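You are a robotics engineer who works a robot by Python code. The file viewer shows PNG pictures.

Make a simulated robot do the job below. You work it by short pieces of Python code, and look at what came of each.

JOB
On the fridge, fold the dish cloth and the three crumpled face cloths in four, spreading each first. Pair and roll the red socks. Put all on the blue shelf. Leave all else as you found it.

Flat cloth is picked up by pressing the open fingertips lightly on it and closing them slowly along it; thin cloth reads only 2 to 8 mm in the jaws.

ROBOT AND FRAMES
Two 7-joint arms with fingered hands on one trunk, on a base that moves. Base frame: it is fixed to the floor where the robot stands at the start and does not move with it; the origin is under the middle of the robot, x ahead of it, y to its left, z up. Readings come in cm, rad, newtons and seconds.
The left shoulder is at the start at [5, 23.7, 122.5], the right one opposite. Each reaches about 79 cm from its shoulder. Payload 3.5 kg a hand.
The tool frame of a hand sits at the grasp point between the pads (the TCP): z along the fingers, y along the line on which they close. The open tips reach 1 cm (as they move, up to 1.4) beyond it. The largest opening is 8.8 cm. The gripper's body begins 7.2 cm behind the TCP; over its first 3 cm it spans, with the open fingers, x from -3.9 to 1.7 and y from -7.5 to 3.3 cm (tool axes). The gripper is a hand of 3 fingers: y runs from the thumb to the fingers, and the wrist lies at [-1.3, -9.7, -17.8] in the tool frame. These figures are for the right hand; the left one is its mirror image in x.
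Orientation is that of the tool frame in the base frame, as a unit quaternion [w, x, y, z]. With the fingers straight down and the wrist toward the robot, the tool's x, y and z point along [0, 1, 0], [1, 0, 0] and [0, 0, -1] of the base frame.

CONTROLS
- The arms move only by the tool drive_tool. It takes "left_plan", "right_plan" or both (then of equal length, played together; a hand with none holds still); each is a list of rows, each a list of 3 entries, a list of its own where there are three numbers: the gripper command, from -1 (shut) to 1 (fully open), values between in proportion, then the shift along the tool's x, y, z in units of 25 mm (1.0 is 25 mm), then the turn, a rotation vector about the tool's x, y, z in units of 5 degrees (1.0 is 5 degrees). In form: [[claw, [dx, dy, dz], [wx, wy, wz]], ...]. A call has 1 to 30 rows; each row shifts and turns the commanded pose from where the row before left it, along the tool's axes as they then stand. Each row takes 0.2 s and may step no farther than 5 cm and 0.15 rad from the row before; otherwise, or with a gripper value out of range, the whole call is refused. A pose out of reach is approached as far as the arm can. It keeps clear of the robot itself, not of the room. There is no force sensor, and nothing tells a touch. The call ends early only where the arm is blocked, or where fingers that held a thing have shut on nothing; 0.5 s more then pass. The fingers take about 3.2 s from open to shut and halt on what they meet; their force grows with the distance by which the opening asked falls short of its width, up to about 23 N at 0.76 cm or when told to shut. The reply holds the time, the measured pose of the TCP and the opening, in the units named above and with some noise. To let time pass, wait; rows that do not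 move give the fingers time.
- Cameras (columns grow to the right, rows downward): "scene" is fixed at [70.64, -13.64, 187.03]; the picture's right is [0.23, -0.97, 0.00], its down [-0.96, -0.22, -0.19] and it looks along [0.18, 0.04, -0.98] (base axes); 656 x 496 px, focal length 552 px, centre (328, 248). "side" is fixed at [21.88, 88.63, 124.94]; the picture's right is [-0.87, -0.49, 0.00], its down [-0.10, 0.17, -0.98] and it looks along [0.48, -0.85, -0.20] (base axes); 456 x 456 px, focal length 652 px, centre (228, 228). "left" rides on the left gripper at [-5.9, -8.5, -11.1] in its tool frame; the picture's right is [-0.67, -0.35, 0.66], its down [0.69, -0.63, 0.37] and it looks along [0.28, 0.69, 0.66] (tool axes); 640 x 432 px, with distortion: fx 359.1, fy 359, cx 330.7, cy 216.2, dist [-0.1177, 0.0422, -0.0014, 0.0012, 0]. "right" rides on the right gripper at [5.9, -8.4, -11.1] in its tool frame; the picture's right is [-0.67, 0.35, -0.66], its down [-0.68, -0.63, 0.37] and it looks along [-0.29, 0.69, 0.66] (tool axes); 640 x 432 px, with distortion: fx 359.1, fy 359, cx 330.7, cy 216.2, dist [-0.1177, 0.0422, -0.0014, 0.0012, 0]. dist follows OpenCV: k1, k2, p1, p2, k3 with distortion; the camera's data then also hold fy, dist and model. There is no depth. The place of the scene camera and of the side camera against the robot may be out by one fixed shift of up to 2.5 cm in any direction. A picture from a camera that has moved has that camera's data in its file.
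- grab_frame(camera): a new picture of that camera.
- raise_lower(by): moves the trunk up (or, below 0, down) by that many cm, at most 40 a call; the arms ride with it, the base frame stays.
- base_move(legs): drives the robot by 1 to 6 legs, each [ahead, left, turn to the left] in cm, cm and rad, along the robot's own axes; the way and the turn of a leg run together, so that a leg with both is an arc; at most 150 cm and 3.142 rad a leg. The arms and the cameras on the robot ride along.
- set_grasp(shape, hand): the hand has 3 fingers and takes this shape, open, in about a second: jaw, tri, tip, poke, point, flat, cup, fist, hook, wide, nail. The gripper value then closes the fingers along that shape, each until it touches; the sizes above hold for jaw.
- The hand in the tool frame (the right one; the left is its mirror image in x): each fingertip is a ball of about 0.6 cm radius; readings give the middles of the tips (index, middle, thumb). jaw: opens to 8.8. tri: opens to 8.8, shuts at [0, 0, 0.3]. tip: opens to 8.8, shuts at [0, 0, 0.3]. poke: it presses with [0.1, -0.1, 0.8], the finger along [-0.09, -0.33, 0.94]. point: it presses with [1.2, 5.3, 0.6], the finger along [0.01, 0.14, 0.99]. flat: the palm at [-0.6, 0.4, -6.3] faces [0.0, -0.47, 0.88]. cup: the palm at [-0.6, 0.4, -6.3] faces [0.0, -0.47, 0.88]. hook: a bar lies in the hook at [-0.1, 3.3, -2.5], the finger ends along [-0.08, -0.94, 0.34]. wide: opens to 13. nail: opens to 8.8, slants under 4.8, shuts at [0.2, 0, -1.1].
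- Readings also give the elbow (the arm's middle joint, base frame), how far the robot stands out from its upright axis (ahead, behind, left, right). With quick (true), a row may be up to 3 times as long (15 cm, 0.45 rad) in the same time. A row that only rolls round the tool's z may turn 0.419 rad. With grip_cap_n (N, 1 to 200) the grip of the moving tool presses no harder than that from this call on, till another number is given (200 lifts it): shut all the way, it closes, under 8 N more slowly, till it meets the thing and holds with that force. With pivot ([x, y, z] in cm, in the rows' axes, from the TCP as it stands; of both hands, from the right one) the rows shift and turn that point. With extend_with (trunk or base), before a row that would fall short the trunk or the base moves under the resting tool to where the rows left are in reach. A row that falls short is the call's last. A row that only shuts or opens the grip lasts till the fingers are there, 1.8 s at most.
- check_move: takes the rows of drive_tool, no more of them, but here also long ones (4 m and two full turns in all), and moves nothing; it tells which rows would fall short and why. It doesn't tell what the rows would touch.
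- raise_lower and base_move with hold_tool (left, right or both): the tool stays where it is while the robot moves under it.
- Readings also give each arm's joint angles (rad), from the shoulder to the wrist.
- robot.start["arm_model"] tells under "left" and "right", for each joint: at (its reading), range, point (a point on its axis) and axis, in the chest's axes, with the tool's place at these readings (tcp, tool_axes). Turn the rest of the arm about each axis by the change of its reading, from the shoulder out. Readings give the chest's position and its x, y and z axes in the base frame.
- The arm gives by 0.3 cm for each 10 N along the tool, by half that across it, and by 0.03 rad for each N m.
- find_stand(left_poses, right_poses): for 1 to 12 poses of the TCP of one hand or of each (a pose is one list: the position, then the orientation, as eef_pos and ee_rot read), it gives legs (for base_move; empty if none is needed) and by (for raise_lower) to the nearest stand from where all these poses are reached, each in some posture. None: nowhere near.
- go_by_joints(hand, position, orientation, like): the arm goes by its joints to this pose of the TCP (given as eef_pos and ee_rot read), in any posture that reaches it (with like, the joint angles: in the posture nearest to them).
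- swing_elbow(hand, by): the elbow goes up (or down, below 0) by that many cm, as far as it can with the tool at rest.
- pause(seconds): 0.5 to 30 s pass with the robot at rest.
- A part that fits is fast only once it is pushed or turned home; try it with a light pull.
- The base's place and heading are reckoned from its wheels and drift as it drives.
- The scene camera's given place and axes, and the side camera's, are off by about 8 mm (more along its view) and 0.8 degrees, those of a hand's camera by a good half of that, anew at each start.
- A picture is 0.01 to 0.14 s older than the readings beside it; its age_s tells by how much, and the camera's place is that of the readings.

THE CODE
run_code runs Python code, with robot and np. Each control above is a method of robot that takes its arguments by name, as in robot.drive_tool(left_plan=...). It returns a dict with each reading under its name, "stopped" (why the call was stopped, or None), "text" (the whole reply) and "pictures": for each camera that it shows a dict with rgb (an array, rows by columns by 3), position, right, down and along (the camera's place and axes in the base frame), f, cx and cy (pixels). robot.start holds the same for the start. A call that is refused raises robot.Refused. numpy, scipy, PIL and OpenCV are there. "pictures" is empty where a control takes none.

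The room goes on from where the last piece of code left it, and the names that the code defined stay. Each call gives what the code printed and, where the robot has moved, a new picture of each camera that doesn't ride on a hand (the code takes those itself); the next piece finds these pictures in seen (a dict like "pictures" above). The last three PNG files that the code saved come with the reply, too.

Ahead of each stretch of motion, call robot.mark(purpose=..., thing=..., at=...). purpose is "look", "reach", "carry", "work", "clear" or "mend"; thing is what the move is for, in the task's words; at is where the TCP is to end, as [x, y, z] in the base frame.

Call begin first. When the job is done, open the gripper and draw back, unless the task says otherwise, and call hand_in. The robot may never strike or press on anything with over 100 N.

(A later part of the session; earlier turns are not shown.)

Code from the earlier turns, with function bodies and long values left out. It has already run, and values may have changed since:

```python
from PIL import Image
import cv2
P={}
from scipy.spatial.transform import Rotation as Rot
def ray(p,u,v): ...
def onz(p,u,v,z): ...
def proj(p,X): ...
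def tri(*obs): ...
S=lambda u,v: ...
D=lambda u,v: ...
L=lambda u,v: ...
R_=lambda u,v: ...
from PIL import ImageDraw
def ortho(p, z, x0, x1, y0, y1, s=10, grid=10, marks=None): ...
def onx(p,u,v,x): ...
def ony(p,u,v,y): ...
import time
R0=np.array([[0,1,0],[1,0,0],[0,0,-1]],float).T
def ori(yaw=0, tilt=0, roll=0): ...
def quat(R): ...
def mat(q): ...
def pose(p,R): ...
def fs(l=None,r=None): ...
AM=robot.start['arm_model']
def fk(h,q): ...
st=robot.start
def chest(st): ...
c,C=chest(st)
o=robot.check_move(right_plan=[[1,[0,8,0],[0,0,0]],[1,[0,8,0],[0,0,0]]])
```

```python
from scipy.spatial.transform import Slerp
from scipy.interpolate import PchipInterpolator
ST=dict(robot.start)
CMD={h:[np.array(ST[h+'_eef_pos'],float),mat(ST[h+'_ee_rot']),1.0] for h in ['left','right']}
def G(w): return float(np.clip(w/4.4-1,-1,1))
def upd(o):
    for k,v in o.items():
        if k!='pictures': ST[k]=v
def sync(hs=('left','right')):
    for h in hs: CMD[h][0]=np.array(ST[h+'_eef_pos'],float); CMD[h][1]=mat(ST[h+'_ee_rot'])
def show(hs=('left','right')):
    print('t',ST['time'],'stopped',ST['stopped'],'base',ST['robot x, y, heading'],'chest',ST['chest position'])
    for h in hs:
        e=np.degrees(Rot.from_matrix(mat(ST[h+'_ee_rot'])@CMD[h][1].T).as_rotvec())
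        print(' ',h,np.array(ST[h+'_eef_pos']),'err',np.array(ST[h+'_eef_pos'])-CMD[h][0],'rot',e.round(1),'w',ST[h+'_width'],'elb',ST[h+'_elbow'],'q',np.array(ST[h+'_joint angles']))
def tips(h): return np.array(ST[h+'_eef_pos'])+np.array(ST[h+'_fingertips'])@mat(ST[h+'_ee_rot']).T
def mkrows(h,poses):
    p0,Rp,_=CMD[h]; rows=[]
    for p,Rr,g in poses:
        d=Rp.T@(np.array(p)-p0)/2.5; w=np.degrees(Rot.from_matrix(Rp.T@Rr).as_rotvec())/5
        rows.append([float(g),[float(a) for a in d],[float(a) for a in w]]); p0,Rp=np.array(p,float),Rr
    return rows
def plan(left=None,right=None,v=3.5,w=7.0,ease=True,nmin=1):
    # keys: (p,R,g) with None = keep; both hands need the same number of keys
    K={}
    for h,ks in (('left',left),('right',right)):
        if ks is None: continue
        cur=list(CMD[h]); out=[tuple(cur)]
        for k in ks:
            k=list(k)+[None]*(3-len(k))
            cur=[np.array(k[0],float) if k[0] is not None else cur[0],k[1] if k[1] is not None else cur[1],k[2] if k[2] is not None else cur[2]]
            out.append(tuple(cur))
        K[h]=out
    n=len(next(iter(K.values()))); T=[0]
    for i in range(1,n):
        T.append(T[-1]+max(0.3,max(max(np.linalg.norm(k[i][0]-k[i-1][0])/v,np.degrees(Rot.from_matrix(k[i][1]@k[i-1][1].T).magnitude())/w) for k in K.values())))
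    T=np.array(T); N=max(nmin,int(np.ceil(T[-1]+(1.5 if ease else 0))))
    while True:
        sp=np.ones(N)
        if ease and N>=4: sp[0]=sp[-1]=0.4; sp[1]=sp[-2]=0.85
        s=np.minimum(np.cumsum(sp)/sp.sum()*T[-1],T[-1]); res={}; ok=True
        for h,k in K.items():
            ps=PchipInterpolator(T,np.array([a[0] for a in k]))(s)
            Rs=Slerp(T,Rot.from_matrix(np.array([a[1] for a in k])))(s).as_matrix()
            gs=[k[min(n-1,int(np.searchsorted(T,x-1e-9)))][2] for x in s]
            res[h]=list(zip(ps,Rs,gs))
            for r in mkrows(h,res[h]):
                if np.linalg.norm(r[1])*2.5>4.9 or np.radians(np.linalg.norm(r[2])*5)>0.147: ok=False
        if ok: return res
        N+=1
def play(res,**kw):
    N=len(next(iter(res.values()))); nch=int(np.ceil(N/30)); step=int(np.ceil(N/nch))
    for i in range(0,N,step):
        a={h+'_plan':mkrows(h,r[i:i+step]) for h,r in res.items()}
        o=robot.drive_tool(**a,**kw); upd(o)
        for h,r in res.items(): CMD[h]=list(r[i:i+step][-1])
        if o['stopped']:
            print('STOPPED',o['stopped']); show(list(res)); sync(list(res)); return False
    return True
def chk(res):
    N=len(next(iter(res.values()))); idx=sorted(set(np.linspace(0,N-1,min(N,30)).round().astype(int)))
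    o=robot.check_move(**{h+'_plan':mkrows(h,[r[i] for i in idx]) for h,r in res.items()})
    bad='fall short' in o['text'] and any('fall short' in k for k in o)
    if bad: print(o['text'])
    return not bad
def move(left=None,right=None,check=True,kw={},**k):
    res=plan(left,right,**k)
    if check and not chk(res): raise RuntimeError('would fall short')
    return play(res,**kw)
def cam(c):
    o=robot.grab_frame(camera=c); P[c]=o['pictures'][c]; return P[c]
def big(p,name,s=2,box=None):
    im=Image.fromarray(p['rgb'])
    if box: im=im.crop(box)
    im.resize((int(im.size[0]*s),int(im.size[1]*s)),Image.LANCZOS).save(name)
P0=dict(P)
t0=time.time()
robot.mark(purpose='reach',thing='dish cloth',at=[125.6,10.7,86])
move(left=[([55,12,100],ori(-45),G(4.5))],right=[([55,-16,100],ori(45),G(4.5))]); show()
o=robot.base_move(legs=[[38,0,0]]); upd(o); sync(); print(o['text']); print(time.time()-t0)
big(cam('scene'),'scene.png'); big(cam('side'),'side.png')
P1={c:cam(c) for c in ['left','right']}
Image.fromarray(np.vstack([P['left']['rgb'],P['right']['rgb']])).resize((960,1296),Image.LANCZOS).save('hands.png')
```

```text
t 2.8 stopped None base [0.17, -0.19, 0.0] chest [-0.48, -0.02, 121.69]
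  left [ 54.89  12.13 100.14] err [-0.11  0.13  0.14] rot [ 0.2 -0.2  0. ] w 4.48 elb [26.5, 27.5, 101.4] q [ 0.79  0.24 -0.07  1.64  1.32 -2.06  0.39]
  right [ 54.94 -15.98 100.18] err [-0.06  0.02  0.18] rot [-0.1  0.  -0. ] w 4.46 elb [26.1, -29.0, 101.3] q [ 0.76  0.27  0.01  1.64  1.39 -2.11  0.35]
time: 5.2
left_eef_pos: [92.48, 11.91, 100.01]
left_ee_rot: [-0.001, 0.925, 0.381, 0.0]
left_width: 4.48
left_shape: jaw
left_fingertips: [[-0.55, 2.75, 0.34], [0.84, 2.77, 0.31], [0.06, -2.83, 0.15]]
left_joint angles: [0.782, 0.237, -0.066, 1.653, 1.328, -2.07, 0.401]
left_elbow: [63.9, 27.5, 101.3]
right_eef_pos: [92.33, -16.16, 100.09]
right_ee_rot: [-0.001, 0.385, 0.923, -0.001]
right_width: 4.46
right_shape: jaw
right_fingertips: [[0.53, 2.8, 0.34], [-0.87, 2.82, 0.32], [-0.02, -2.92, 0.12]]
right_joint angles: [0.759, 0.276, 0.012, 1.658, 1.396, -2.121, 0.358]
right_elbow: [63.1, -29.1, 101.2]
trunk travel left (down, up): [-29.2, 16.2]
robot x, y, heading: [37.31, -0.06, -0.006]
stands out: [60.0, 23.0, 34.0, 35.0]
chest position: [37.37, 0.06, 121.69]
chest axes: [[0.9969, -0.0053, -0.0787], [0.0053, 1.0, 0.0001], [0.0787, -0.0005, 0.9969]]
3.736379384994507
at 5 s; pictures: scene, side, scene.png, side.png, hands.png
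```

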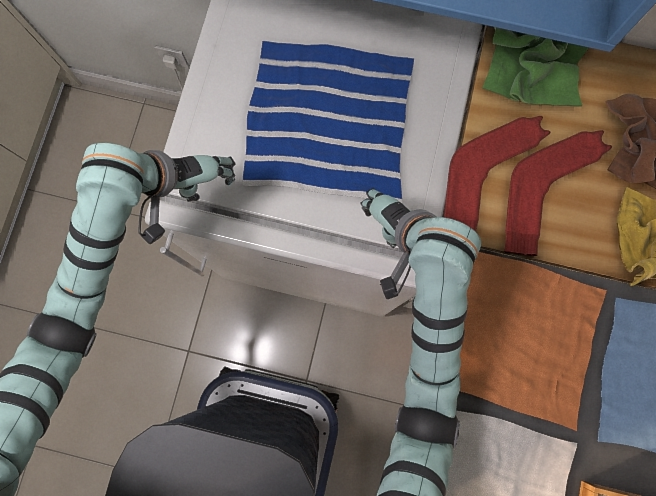

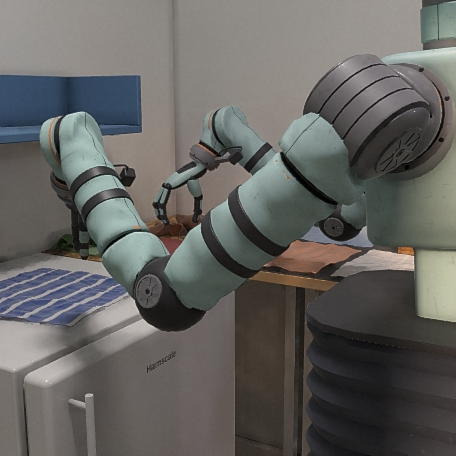

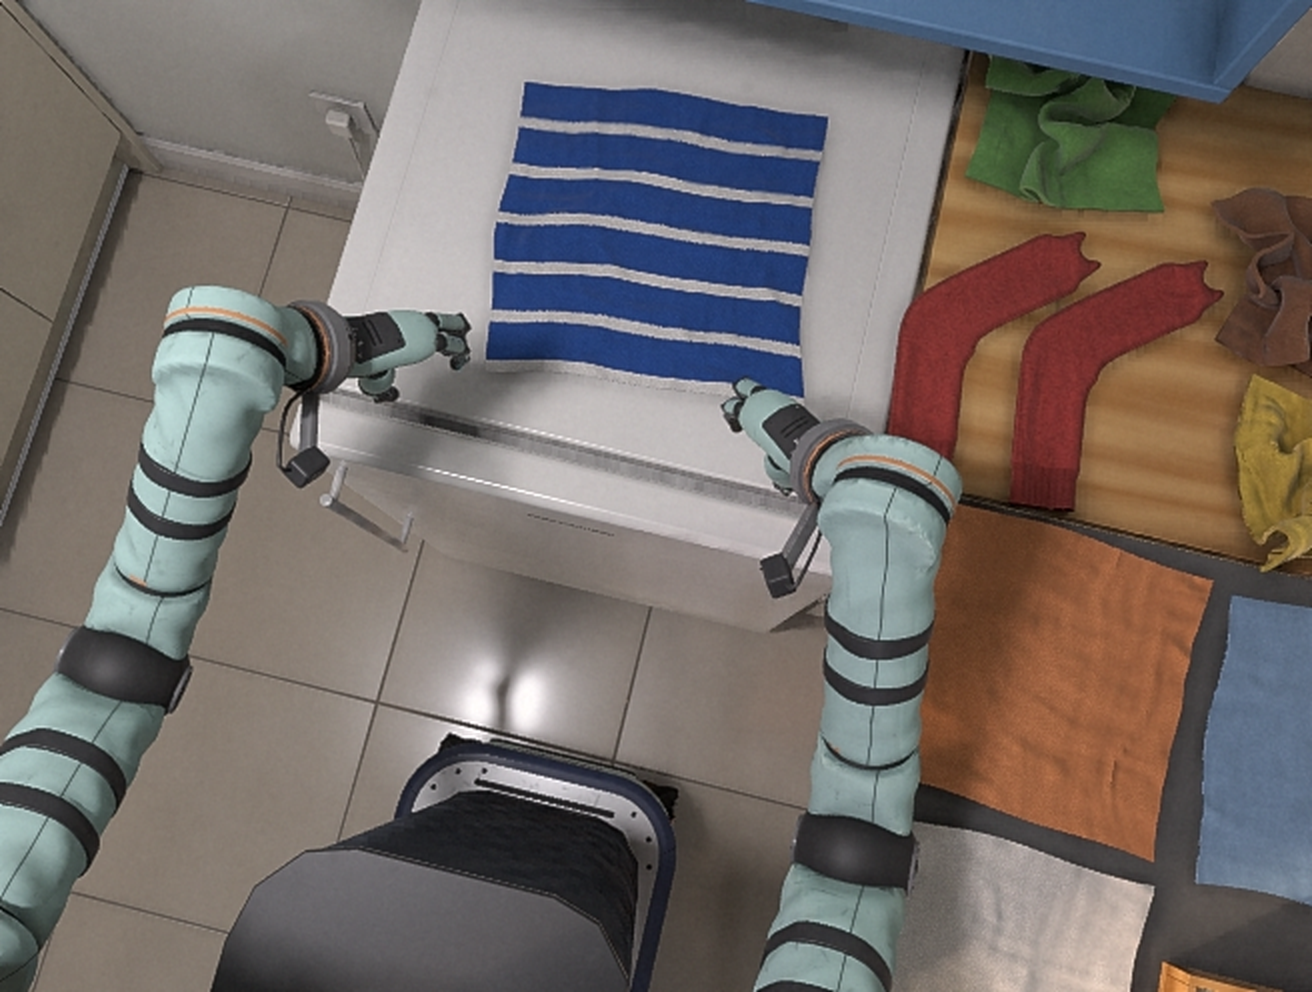

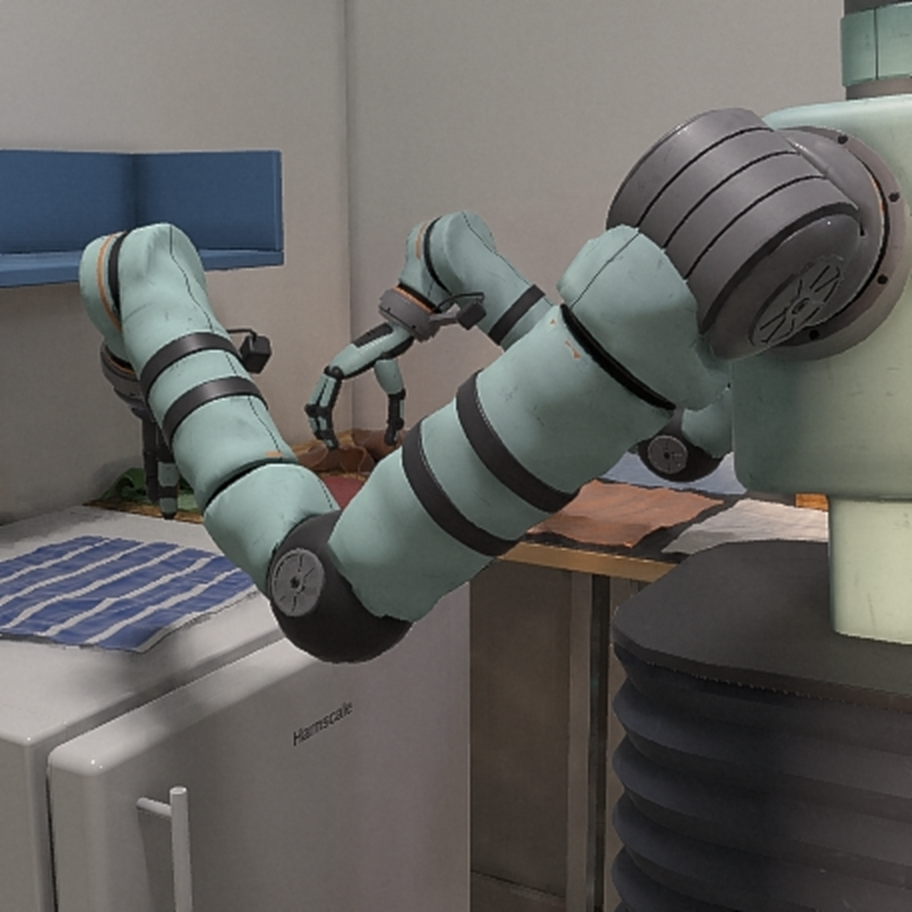

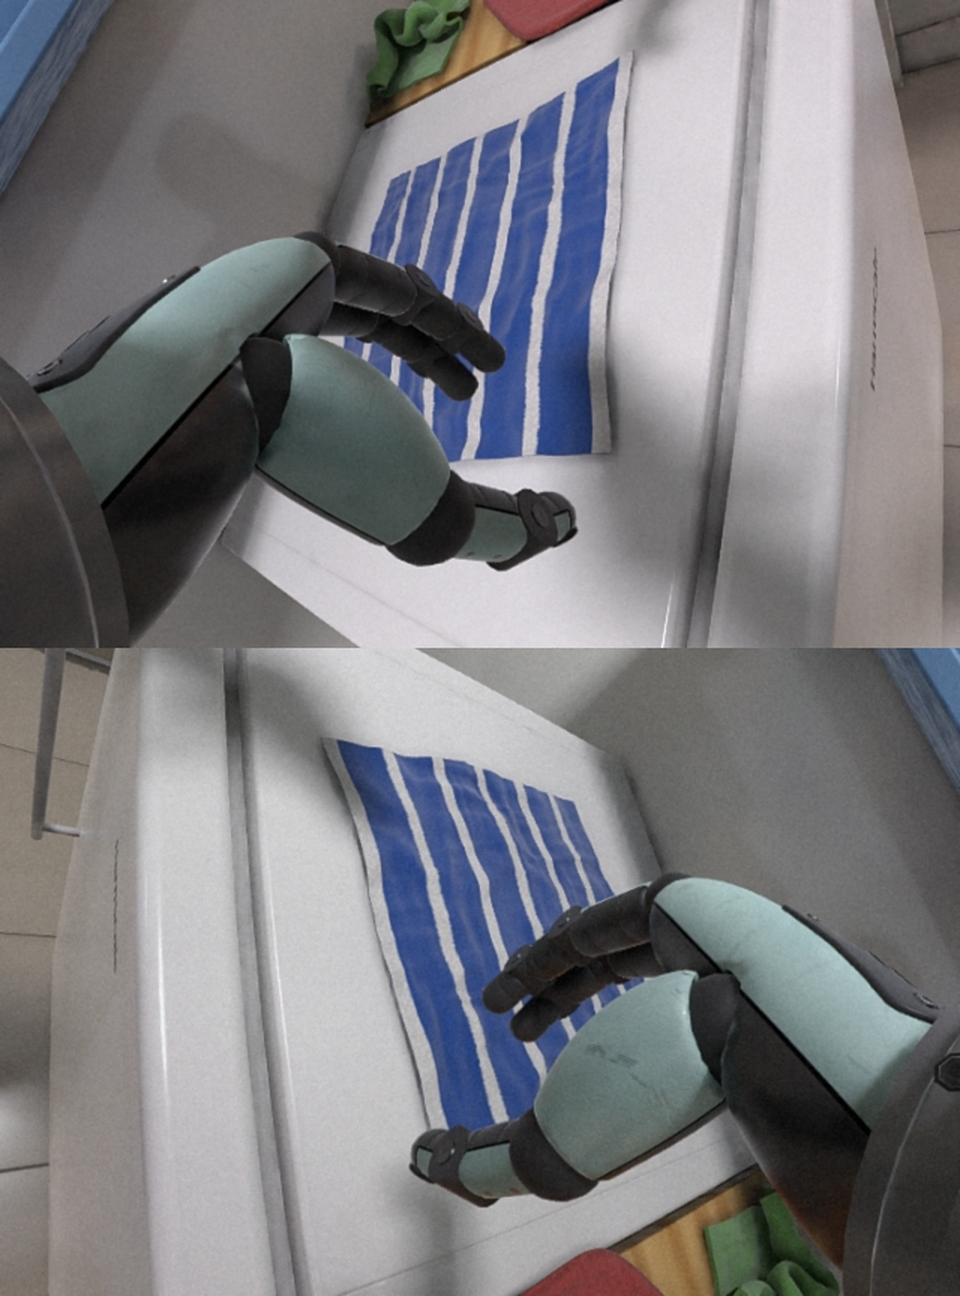

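```python
for z in [5,10,20,30]:
    print(z,[onz(*S(*uv),z)[:2] for uv in [(450,735),(677,790),(565,755),(398,812),(672,870)]])
for z in [80,85,90]:
    print(z,[onz(*S(*uv),z)[:2] for uv in [(345,849),(500,878),(225,930),(635,985)]])
print(tri(S(345,849),(P['side'],612/2,620/2)))
print('FL',tri(L(610,452),R_(322,737)), tri(S(486,372),L(610,452),R_(322,737)))
print('FR',tri(L(633,50),(P0['right'],522/1.5,(715-648)/1.5)),tri(S(804,408),L(633,50)))
print('BR',tri(S(828,117),L(390,180)))
print('BL',tri(S(525,83),R_(574,801)),tri((P0['left'],471/1.5,107/1.5),R_(574,801)))
a=ortho(P['left'],85.9,85,145,-35,30,10);b=ortho(P['right'],85.9,85,145,-35,30,10)
Image.fromarray(np.hstack([np.array(a),np.array(b)])).save('o.png')
def over(c,pts,name,s=3,box=None):
    p=P[c]; im=Image.fromarray(p['rgb']).resize((p['rgb'].shape[1]*s,p['rgb'].shape[0]*s),Image.LANCZOS); d=ImageDraw.Draw(im)
    for u,v in (proj(p,pts)+0.0)*s: d.ellipse([u-3,v-3,u+3,v+3],outline=(255,0,255),width=2)
    if box: im=im.crop([b*s for b in box])
    im.save(name)
T=np.vstack([tips('left'),tips('right')])
over('scene',T,'s.png',5,(150,130,420,260)); over('side',T,'d.png',6,(50,170,230,280))
```

```text
5 [array([58.78, 17.73]), array([ 58.66, -19.85]), array([59.91, -1.1 ]), array([45.32, 22.69]), array([ 46.56, -21.8 ])]
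10 [array([59.1 , 16.87]), array([ 58.99, -19.68]), array([60.21, -1.44]), array([46.02, 21.69]), array([ 47.22, -21.58])]
20 [array([59.76, 15.15]), array([ 59.65, -19.34]), array([60.8 , -2.13]), array([47.41, 19.69]), array([ 48.55, -21.13])]
30 [array([60.41, 13.42]), array([ 60.31, -19.  ]), array([61.39, -2.82]), array([48.8, 17.7]), array([ 49.87, -20.68])]
80 [array([51.43, 11.63]), array([52.2 , -3.07]), array([42.08, 20.39]), array([ 45.96, -17.39])]
85 [array([52.33, 10.45]), array([53.06, -3.57]), array([43.41, 18.8 ]), array([ 47.11, -17.21])]
90 [array([53.23,  9.27]), array([53.92, -4.06]), array([44.74, 17.21]), array([ 48.27, -17.04])]
(array([54.63,  8.  , 95.95]), array([0.36, 0.36]))
FL (array([98.14, 10.33, 85.3 ]), array([0.11, 0.11])) (array([97.9 ,  9.92, 85.44]), array([0.6 , 0.5 , 0.14]))
FR (array([101.83, -20.33,  85.32]), array([0.16, 0.16])) (array([101.7 , -20.98,  84.65]), array([0.44, 0.44]))
BR (array([131.98, -16.95,  84.83]), array([0.57, 0.57]))
BL (array([127.72,  13.48,  85.38]), array([0.34, 0.34])) (array([127.69,  13.8 ,  85.61]), array([0.33, 0.33]))
at 5 s; pictures: o.png, s.png, d.png
```

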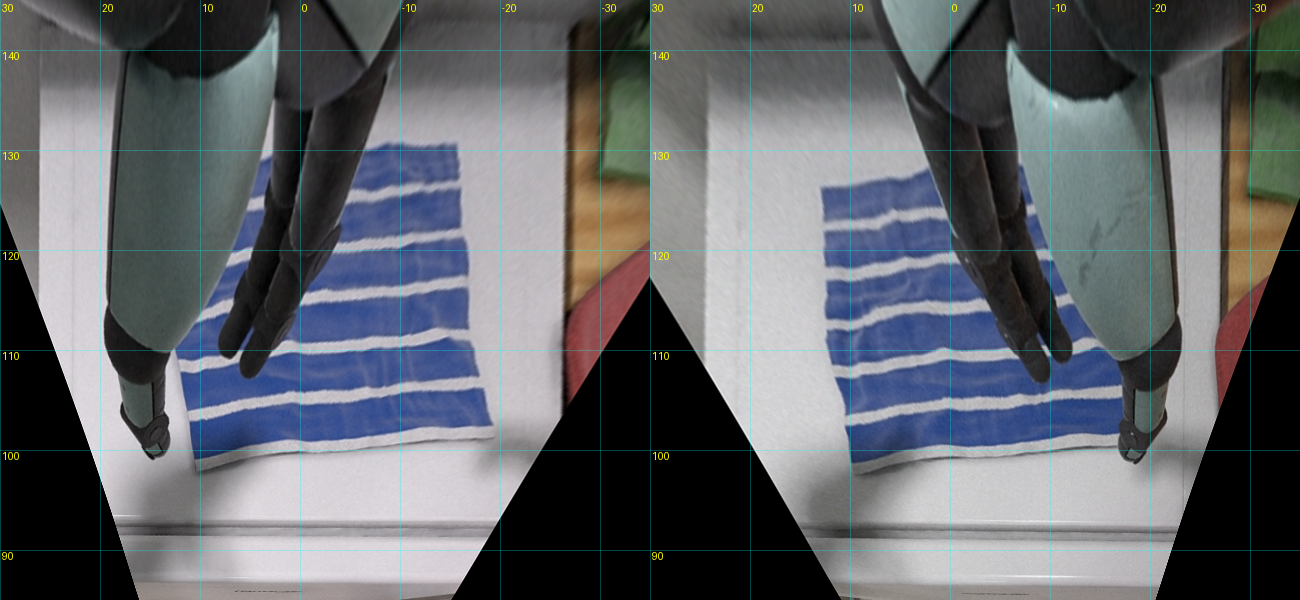

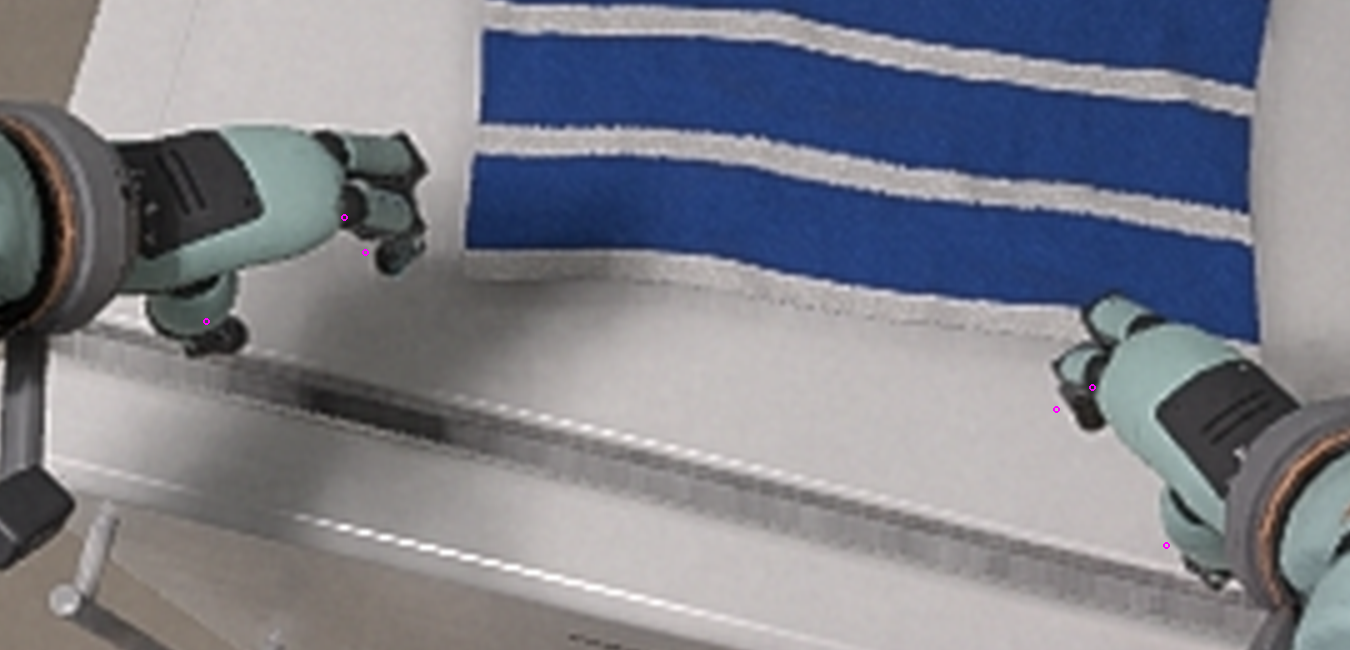

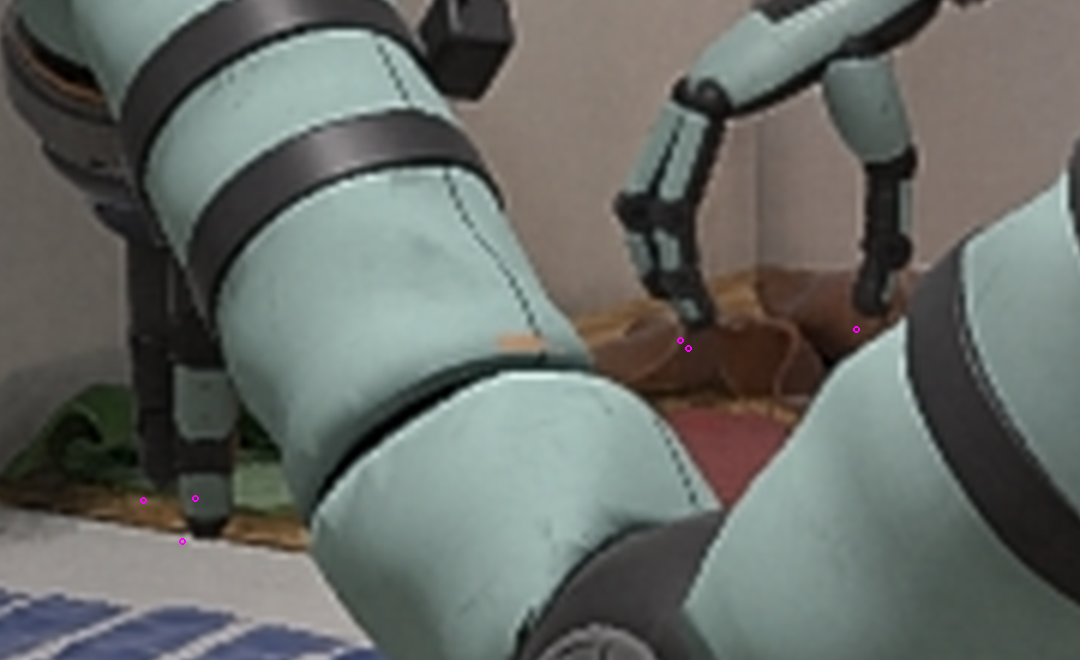

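```python
o=robot.base_move(legs=[[23.2,0,0.006]]); upd(o); sync(); show()
P2={c:cam(c) for c in ['left','right','scene','side']}; ST2=dict(ST)
big(P['scene'],'scene.png')
for yl,yr in [(-10,15)]:
    r=plan(left=[([126.8,11.2,86],ori(yl))],right=[([130.2,-14,86],ori(yr))]); print(chk(r))
```

```text
t 7.6 stopped None base [59.95, -0.04, -0.001] chest [59.59, -0.07, 121.69]
  left [114.94  11.93 100.11] err [0. 0. 0.] rot [0. 0. 0.] w 4.48 elb [86.5, 27.4, 101.4] q [ 0.79  0.24 -0.07  1.64  1.32 -2.06  0.39]
  right [114.88 -16.13 100.2 ] err [0. 0. 0.] rot [0. 0. 0.] w 4.46 elb [86.0, -29.1, 101.3] q [ 0.76  0.27  0.01  1.65  1.39 -2.12  0.35]
right hand would fall short: row 8 (row 8: the arm is stretched; short by 0.4 cm and 0.0 rad; the last pose is in reach with the trunk moved by -10.0 cm; with extend_with the robot looks for a place from which the rows are in reach)
left fingertips at the last pose, as now bent (base frame): [[129.4, 10.2, 85.7], [129.7, 11.6, 85.7], [123.9, 11.7, 85.8]]
right fingertips at the last pose, as now bent (base frame): [[132.7, -12.8, 85.8], [133.1, -14.1, 85.8], [127.3, -14.7, 85.9]]
False
at 8 s; pictures: scene, side, scene.png
```

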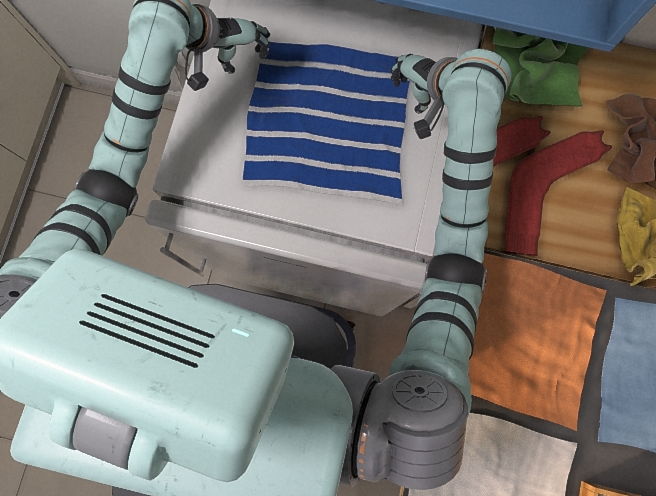

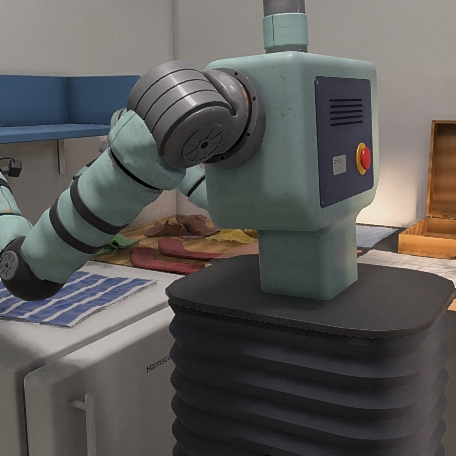

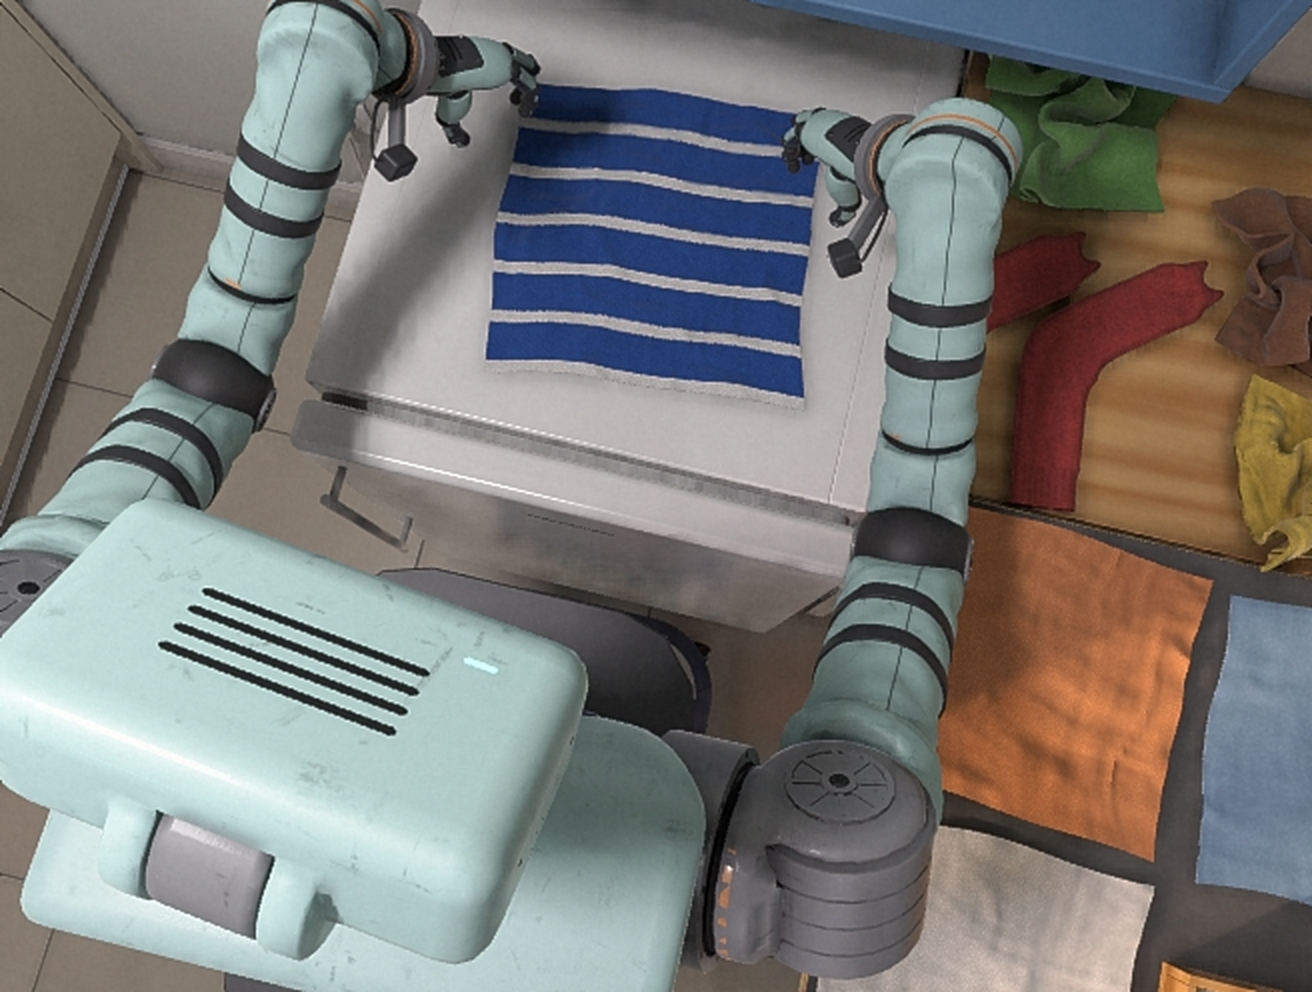

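```python
T=np.vstack([tips('left'),tips('right')])
over('scene',T,'s.png',6,(210,10,440,125))
over('left',tips('left'),'l.png',2); over('right',tips('right'),'r.png',2)
print(proj(P['scene'],T),proj(P['left'],tips('left')),proj(P['right'],tips('right')))
```

```text
[[256.71  58.5 ]
 [252.69  52.08]
 [226.69  71.  ]
 [389.53  86.68]
 [396.37  82.52]
 [410.91 111.21]] [[330.04 233.65]
 [310.12 252.6 ]
 [368.26 343.34]] [[331.1  232.78]
 [351.01 251.93]
 [290.66 344.29]]
at 8 s; pictures: s.png, l.png, r.png
```

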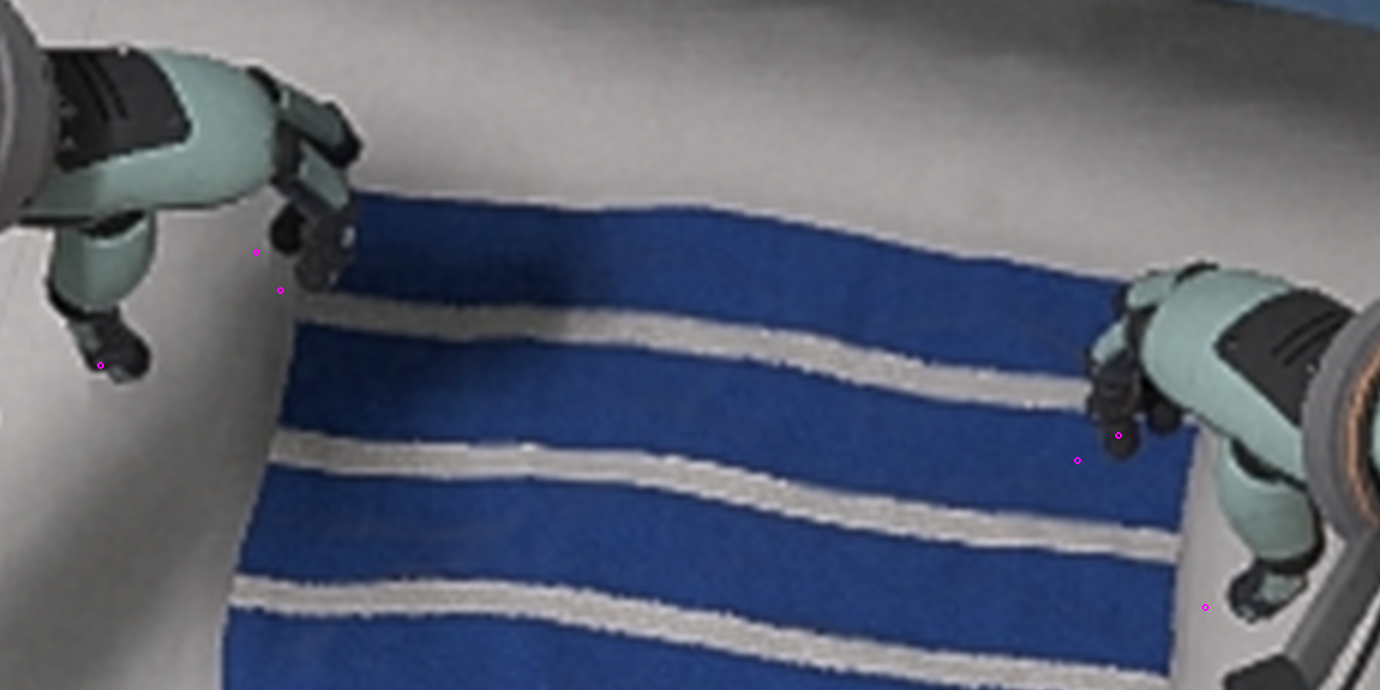

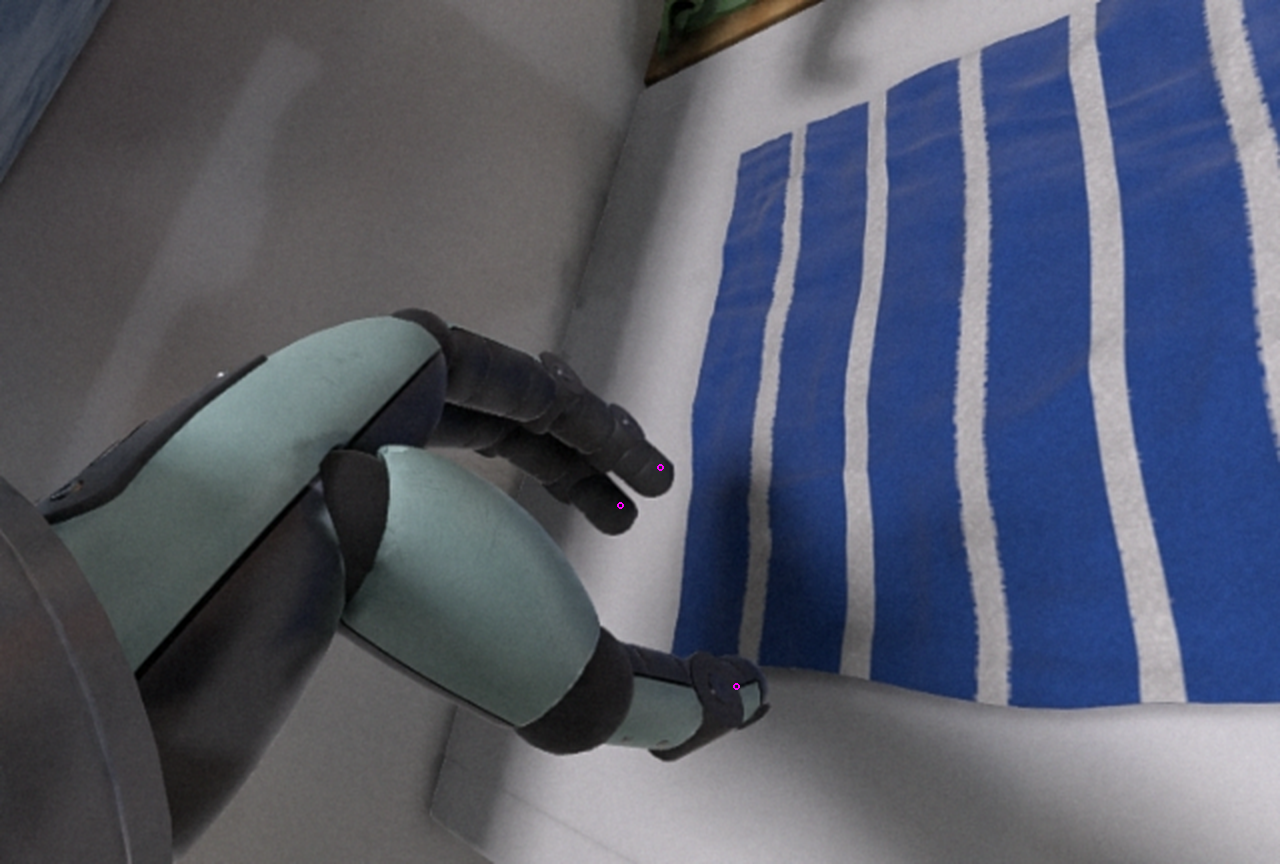

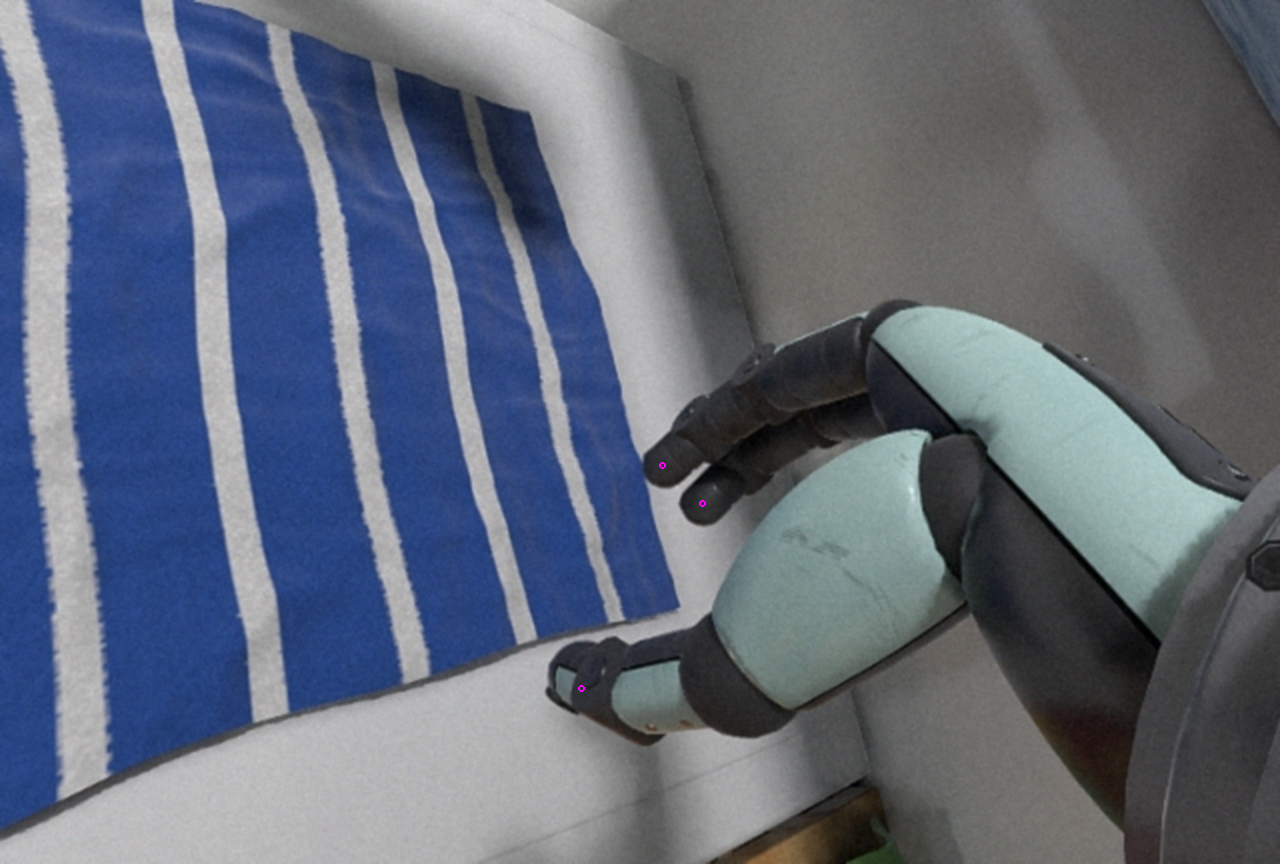

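```python
from scipy.optimize import least_squares
def adj(p,x):
    A=np.array([p['right'],p['down'],p['along']]).T
    q=dict(p); q['position']=np.array(p['position'])+A@x[:3]; B=A@Rot.from_rotvec(x[3:]).as_matrix()
    q['right'],q['down'],q['along']=B.T; return q
OBS=[]
def add(name,c,p,u,v,w=1.): OBS.append((name,c,p,np.array([u,v]),w))
for n,(u,v) in dict(l1=(520,122),l2=(511,171),l3=(498,219),l4=(493,267),r1=(823,156),r2=(813,202),r3=(809,249),r4=(802,301),r5=(801,351),BL=(525,83),BR=(828,117),FL=(486,372),FR=(804,408)).items(): add(n,'scene',P0['scene'],u/2,v/2)
for n,(u,v) in dict(BR=(740,154),r1=(799,128),r2=(878,96),r3=(970,54),r4=(1083,9),l2=(855,676),l3=(993,705),l4=(1163,702)).items(): add(n,'left',P2['left'],u/2,v/2)
for n,(u,v) in dict(BL=(529,111),l1=(469,93),l2=(383,65),l3=(279,27),BR=(679,607),r1=(616,621),r2=(526,642),r3=(417,679),r4=(270,717),r5=(84,787)).items(): add(n,'right',P2['right'],u/2,v/2)
for n,(u,v) in dict(FL=(610,452),FR=(633,50),BR=(390,180)).items(): add(n,'left',P1['left'],u/1.5,v/1.5,.4)
for n,(u,v) in dict(FL=(322,737),BL=(574,801)).items(): add(n,'right',P1['right'],u/1.5,(v-648)/1.5,.4)
for n,(u,v) in dict(FL=(215,982),FR=(470,843),BR=(125,805)).items(): add(n,'side',P0['side'],u/3,v/3)
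FIX={f't{i}':T[i] for i in range(6)}
for i,(u,v) in enumerate([(318,270),(287,235),(125,360),(1120,440),(1162,415),(1248,600)]): add(f't{i}','scene',P2['scene'],210+u/6,10+v/6,1 if i%3<2 else .5)
add('t0','left',P2['left'],653/2,476/2,.7);add('t1','left',P2['left'],613/2,512/2,.7);add('t3','right',P2['right'],665/2,467/2,.7);add('t4','right',P2['right'],703/2,503/2,.7)
for n,i,(u,v) in [('a',3,(697,315)),('b',5,(873,300)),('c',2,(205,520))]:
    FIX[n]=T[i]-np.array([22.5,0,0.1]); add(n,'side',P0['side'],50+u/6,170+v/6,.5)
cams=['scene','side','left','right']
def BA():
    names=sorted({o[0] for o in OBS}-set(FIX))
    X0=np.array([tri(*[(o[2],*o[3]) for o in OBS if o[0]==n])[0] for n in names])
    def f(x):
        X=dict(zip(names,x[24:].reshape(-1,3)));X.update(FIX); r=[]
        for n,c,p,uv,w in OBS:
            k=cams.index(c); r+=list(w*(proj(adj(p,x[6*k:6*k+6]),X[n])[0]-uv)/0.7)
        for k in range(4):
            r+=list(x[6*k:6*k+3]/(1.5 if k<2 else .3))+list(x[6*k+3:6*k+6]/(0.01 if k<2 else .006))
        return np.array(r)
    s=least_squares(f,np.r_[np.zeros(24),X0.ravel()],loss='soft_l1')
    return {c:s.x[6*k:6*k+6] for k,c in enumerate(cams)},dict(zip(names,s.x[24:].reshape(-1,3))),s
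CAL,XX,s=BA()
print({c:(v[:3],np.degrees(v[3:])) for c,v in CAL.items()}); print(XX); print(np.abs(s.fun).max(),s.fun.std())
def cam(c):
    o=robot.grab_frame(camera=c); P[c]=adj(o['pictures'][c],CAL[c]); P[c]['raw']=o['pictures'][c]; return P[c]
```

```text
{'scene': (array([-0.51, -0.03,  2.05]), array([ 0.07, -0.39,  0.26])), 'side': (array([-1.38, -0.01,  0.11]), array([-0.43,  0.44,  0.18])), 'left': (array([-0.04, -0.25, -0.25]), array([-0.17,  0.79,  0.09])), 'right': (array([-0.09, -0.01, -0.52]), array([ 0.11,  0.09, -0.22]))}
{'BL': array([127.09,  13.87,  85.57]), 'BR': array([130.2 , -16.07,  85.38]), 'FL': array([97.49, 10.17, 85.64]), 'FR': array([100.66, -19.59,  85.66]), 'l1': array([122.88,  13.31,  85.65]), 'l2': array([117.75,  12.83,  85.76]), 'l3': array([112.68,  12.92,  85.63]), 'l4': array([107.77,  11.96,  85.82]), 'r1': array([125.85, -16.23,  85.58]), 'r2': array([120.89, -16.41,  85.63]), 'r3': array([116.  , -17.04,  85.63]), 'r4': array([110.88, -17.39,  85.52]), 'r5': array([105.94, -18.3 ,  85.64])}
2.5957537012540604 0.5631628962307277
at 8 s; pictures: none, as the robot has not moved
```

```python
robot.mark(purpose='reach',thing='dish cloth',at=[125.8,11.2,86])
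move(left=[([120,11.4,91.5],ori(-12),G(4)),([125.8,11.2,87.2],ori(3))],right=[([121.5,-14.2,91.5],ori(22),G(4)),([128.3,-13.7,87.2],ori(8))]); show()
def hands(name='hands.png',s=1.5,box=None):
    ims=[]
    for h in ['left','right']:
        im=Image.fromarray(cam(h)['rgb'])
        if box: im=im.crop(box)
        ims.append(np.array(im.resize((int(im.size[0]*s),int(im.size[1]*s)),Image.LANCZOS)))
    Image.fromarray(np.hstack(ims)).save(name)
hands(s=2,box=(150,80,510,432)); print(tips('left'),tips('right'))
P3=dict(P)
a=ortho(P['left'],85.6,115,135,0,22,25,grid=5,marks=tips('left'));b=ortho(P['right'],85.6,115,135,-24,-2,25,grid=5,marks=tips('right'))
Image.fromarray(np.hstack([np.array(a),np.array(b)])).save('o.png')
```

```text
t 9.9 stopped None base [59.93, -0.04, -0.001] chest [59.57, -0.07, 121.64]
  left [125.73  11.25  87.24] err [-0.07  0.05  0.04] rot [ 0.3  0.  -0.2] w 4.08 elb [89.6, 24.2, 104.8] q [ 0.96  0.21 -0.44  0.96  0.57 -1.33  0.98]
  right [128.25 -13.67  87.15] err [-0.05  0.03 -0.05] rot [0.2 0.2 0.3] w 4.08 elb [90.7, -23.6, 106.7] q [ 1.03  0.18 -0.24  0.74  0.62 -1.14  0.49]
[[128.34  10.87  86.89]
 [128.23  12.37  86.93]
 [123.02  11.11  87.12]] [[130.79 -12.77  86.88]
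 [130.99 -14.15  86.83]
 [125.68 -14.04  86.95]]
Traceback (most recent call last):
  File "code11", line 13, in <module>
    a=ortho(P['left'],85.6,115,135,0,22,25,grid=5,marks=tips('left'));b=ortho(P['right'],85.6,115,135,-24,-2,25,grid=5,marks=tips('right'))
  File "code3", line 19, in ortho
    for m in (marks or []):
              ^^^^^^^^^^^
ValueError: The truth value of an array with more than one element is ambiguous. Use a.any() or a.all()
at 10 s; pictures: scene, side, hands.png
```

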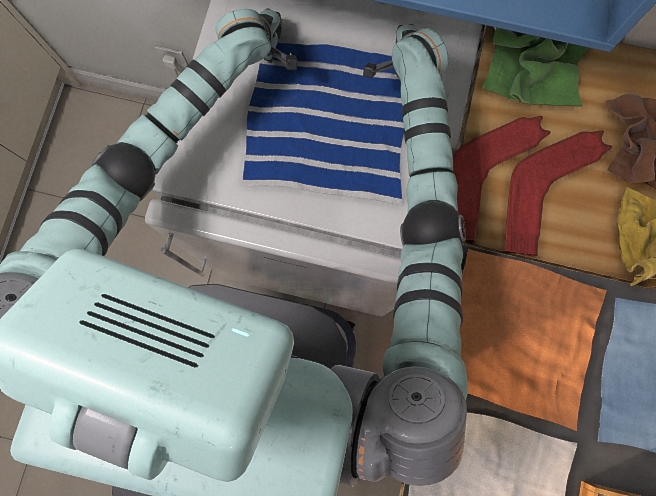

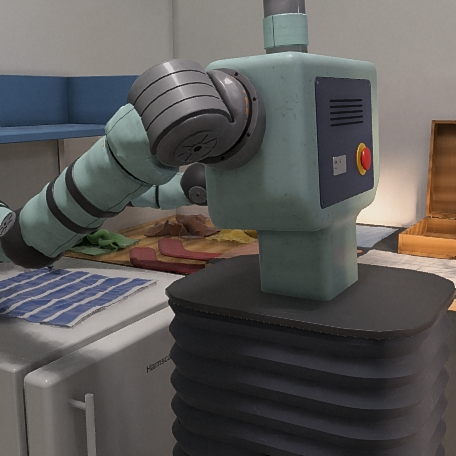

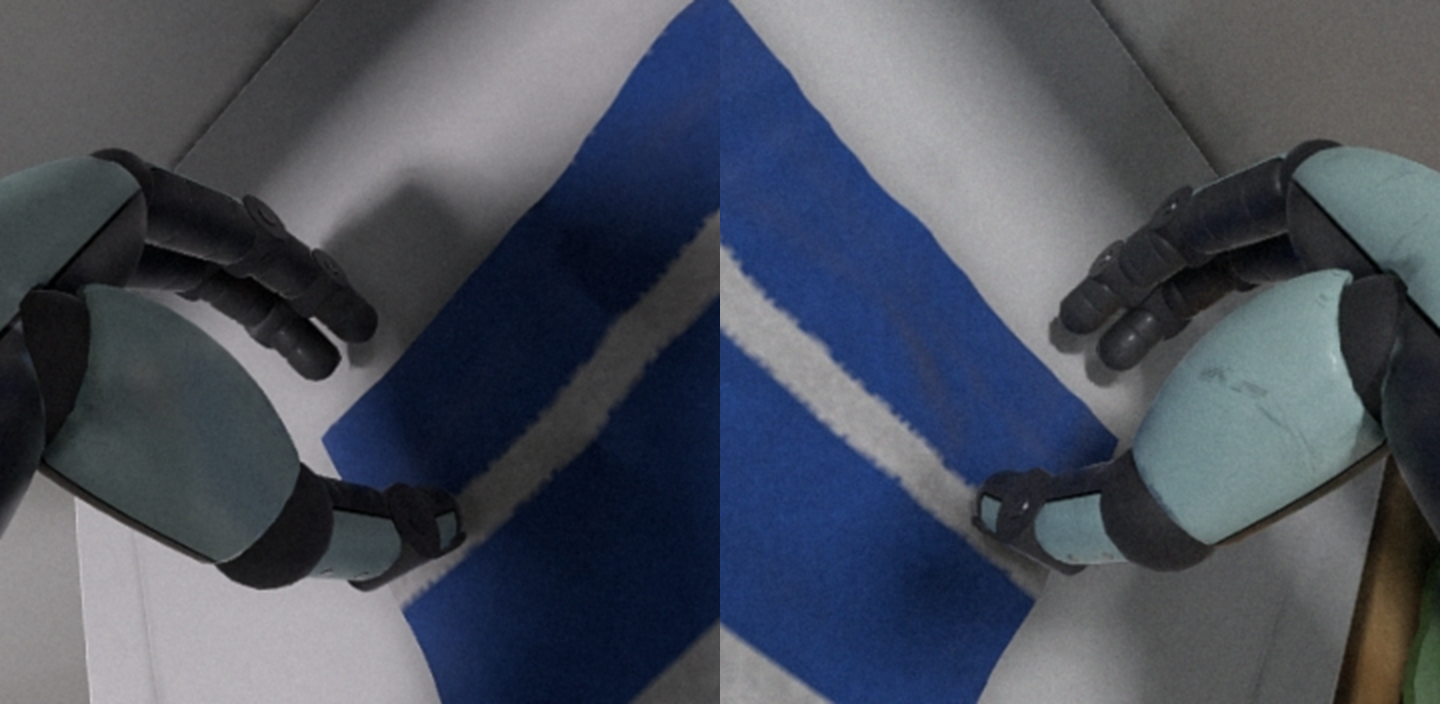

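```python
P3=dict(P)
print(onz(P['left'],150+322/2,80+440/2,85.6), onz(P['right'],150+(1118-720)/2,80+440/2,85.6))
print(tri((P['left'],150+322/2,80+440/2),(adj(P2['right'],CAL['right']),529/2,111/2),(adj(P0['scene'],CAL['scene']),525/2,83/2)))
print(tri((P['right'],150+(1118-720)/2,80+440/2),(adj(P2['right'],CAL['right']),679/2,607/2),(adj(P2['left'],CAL['left']),740/2,154/2)))
def meas(n=6):
    A={h:[] for h in ['left','right']}; F={h:[] for h in A}
    for i in range(n):
        o=robot.grab_frame(camera='side')
        for h in A: A[h].append(o[h+'_eef_pos']); F[h].append(o[h+'_fingertips'])
    return {h:(np.mean(A[h],0),np.std(A[h],0),np.mean(F[h],0)) for h in A}
o=robot.grab_frame(camera='side'); print(o.keys())
for z in [86.3,86.05]:
    move(left=[([125.7,11.2,z],)],right=[([128.3,-13.7,z],)],v=0.6,ease=False); show(); print(ST['left_fingertips'],ST['right_fingertips'])
```

```text
[127.18  13.73  85.6 ] [130.11 -16.05  85.6 ]
(array([127.17,  13.86,  85.53]), array([0.1 , 0.09, 0.03]))
(array([130.19, -16.09,  85.43]), array([0.06, 0.05, 0.02]))
dict_keys(['stopped', 'text', 'taken', 'pictures'])
t 11.1 stopped None base [59.94, -0.04, -0.001] chest [59.58, -0.07, 121.64]
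  left [125.7   11.25  86.35] err [0.   0.05 0.05] rot [ 0.3  0.  -0.2] w 4.08 elb [89.5, 24.1, 104.7] q [ 0.95  0.2  -0.45  0.94  0.56 -1.29  0.97]
  right [128.32 -13.68  86.3 ] err [0.02 0.02 0.  ] rot [0.2 0.2 0.3] w 4.08 elb [90.8, -23.4, 106.8] q [ 1.03  0.17 -0.24  0.7   0.61 -1.1   0.48]
[[-0.51, 2.59, 0.35], [1.0, 2.55, 0.32], [-0.01, -2.71, 0.12]] [[0.52, 2.64, 0.26], [-0.87, 2.64, 0.31], [0.0, -2.6, 0.21]]
t 11.9 stopped None base [59.94, -0.04, -0.001] chest [59.51, -0.07, 121.65]
  left [125.71  11.2   86.14] err [0.01 0.   0.09] rot [ 0.3  0.  -0.2] w 4.1 elb [89.6, 24.0, 104.8] q [ 0.96  0.2  -0.45  0.92  0.56 -1.28  0.97]
  right [128.25 -13.68  86.11] err [-0.05  0.02  0.06] rot [0.2 0.  0.3] w 4.08 elb [90.8, -23.4, 106.8] q [ 1.03  0.17 -0.25  0.69  0.61 -1.09  0.47]
[[-0.51, 2.59, 0.35], [1.0, 2.55, 0.32], [-0.01, -2.71, 0.12]] [[0.52, 2.64, 0.26], [-0.87, 2.64, 0.31], [0.0, -2.6, 0.21]]
at 12 s; pictures: scene, side
```

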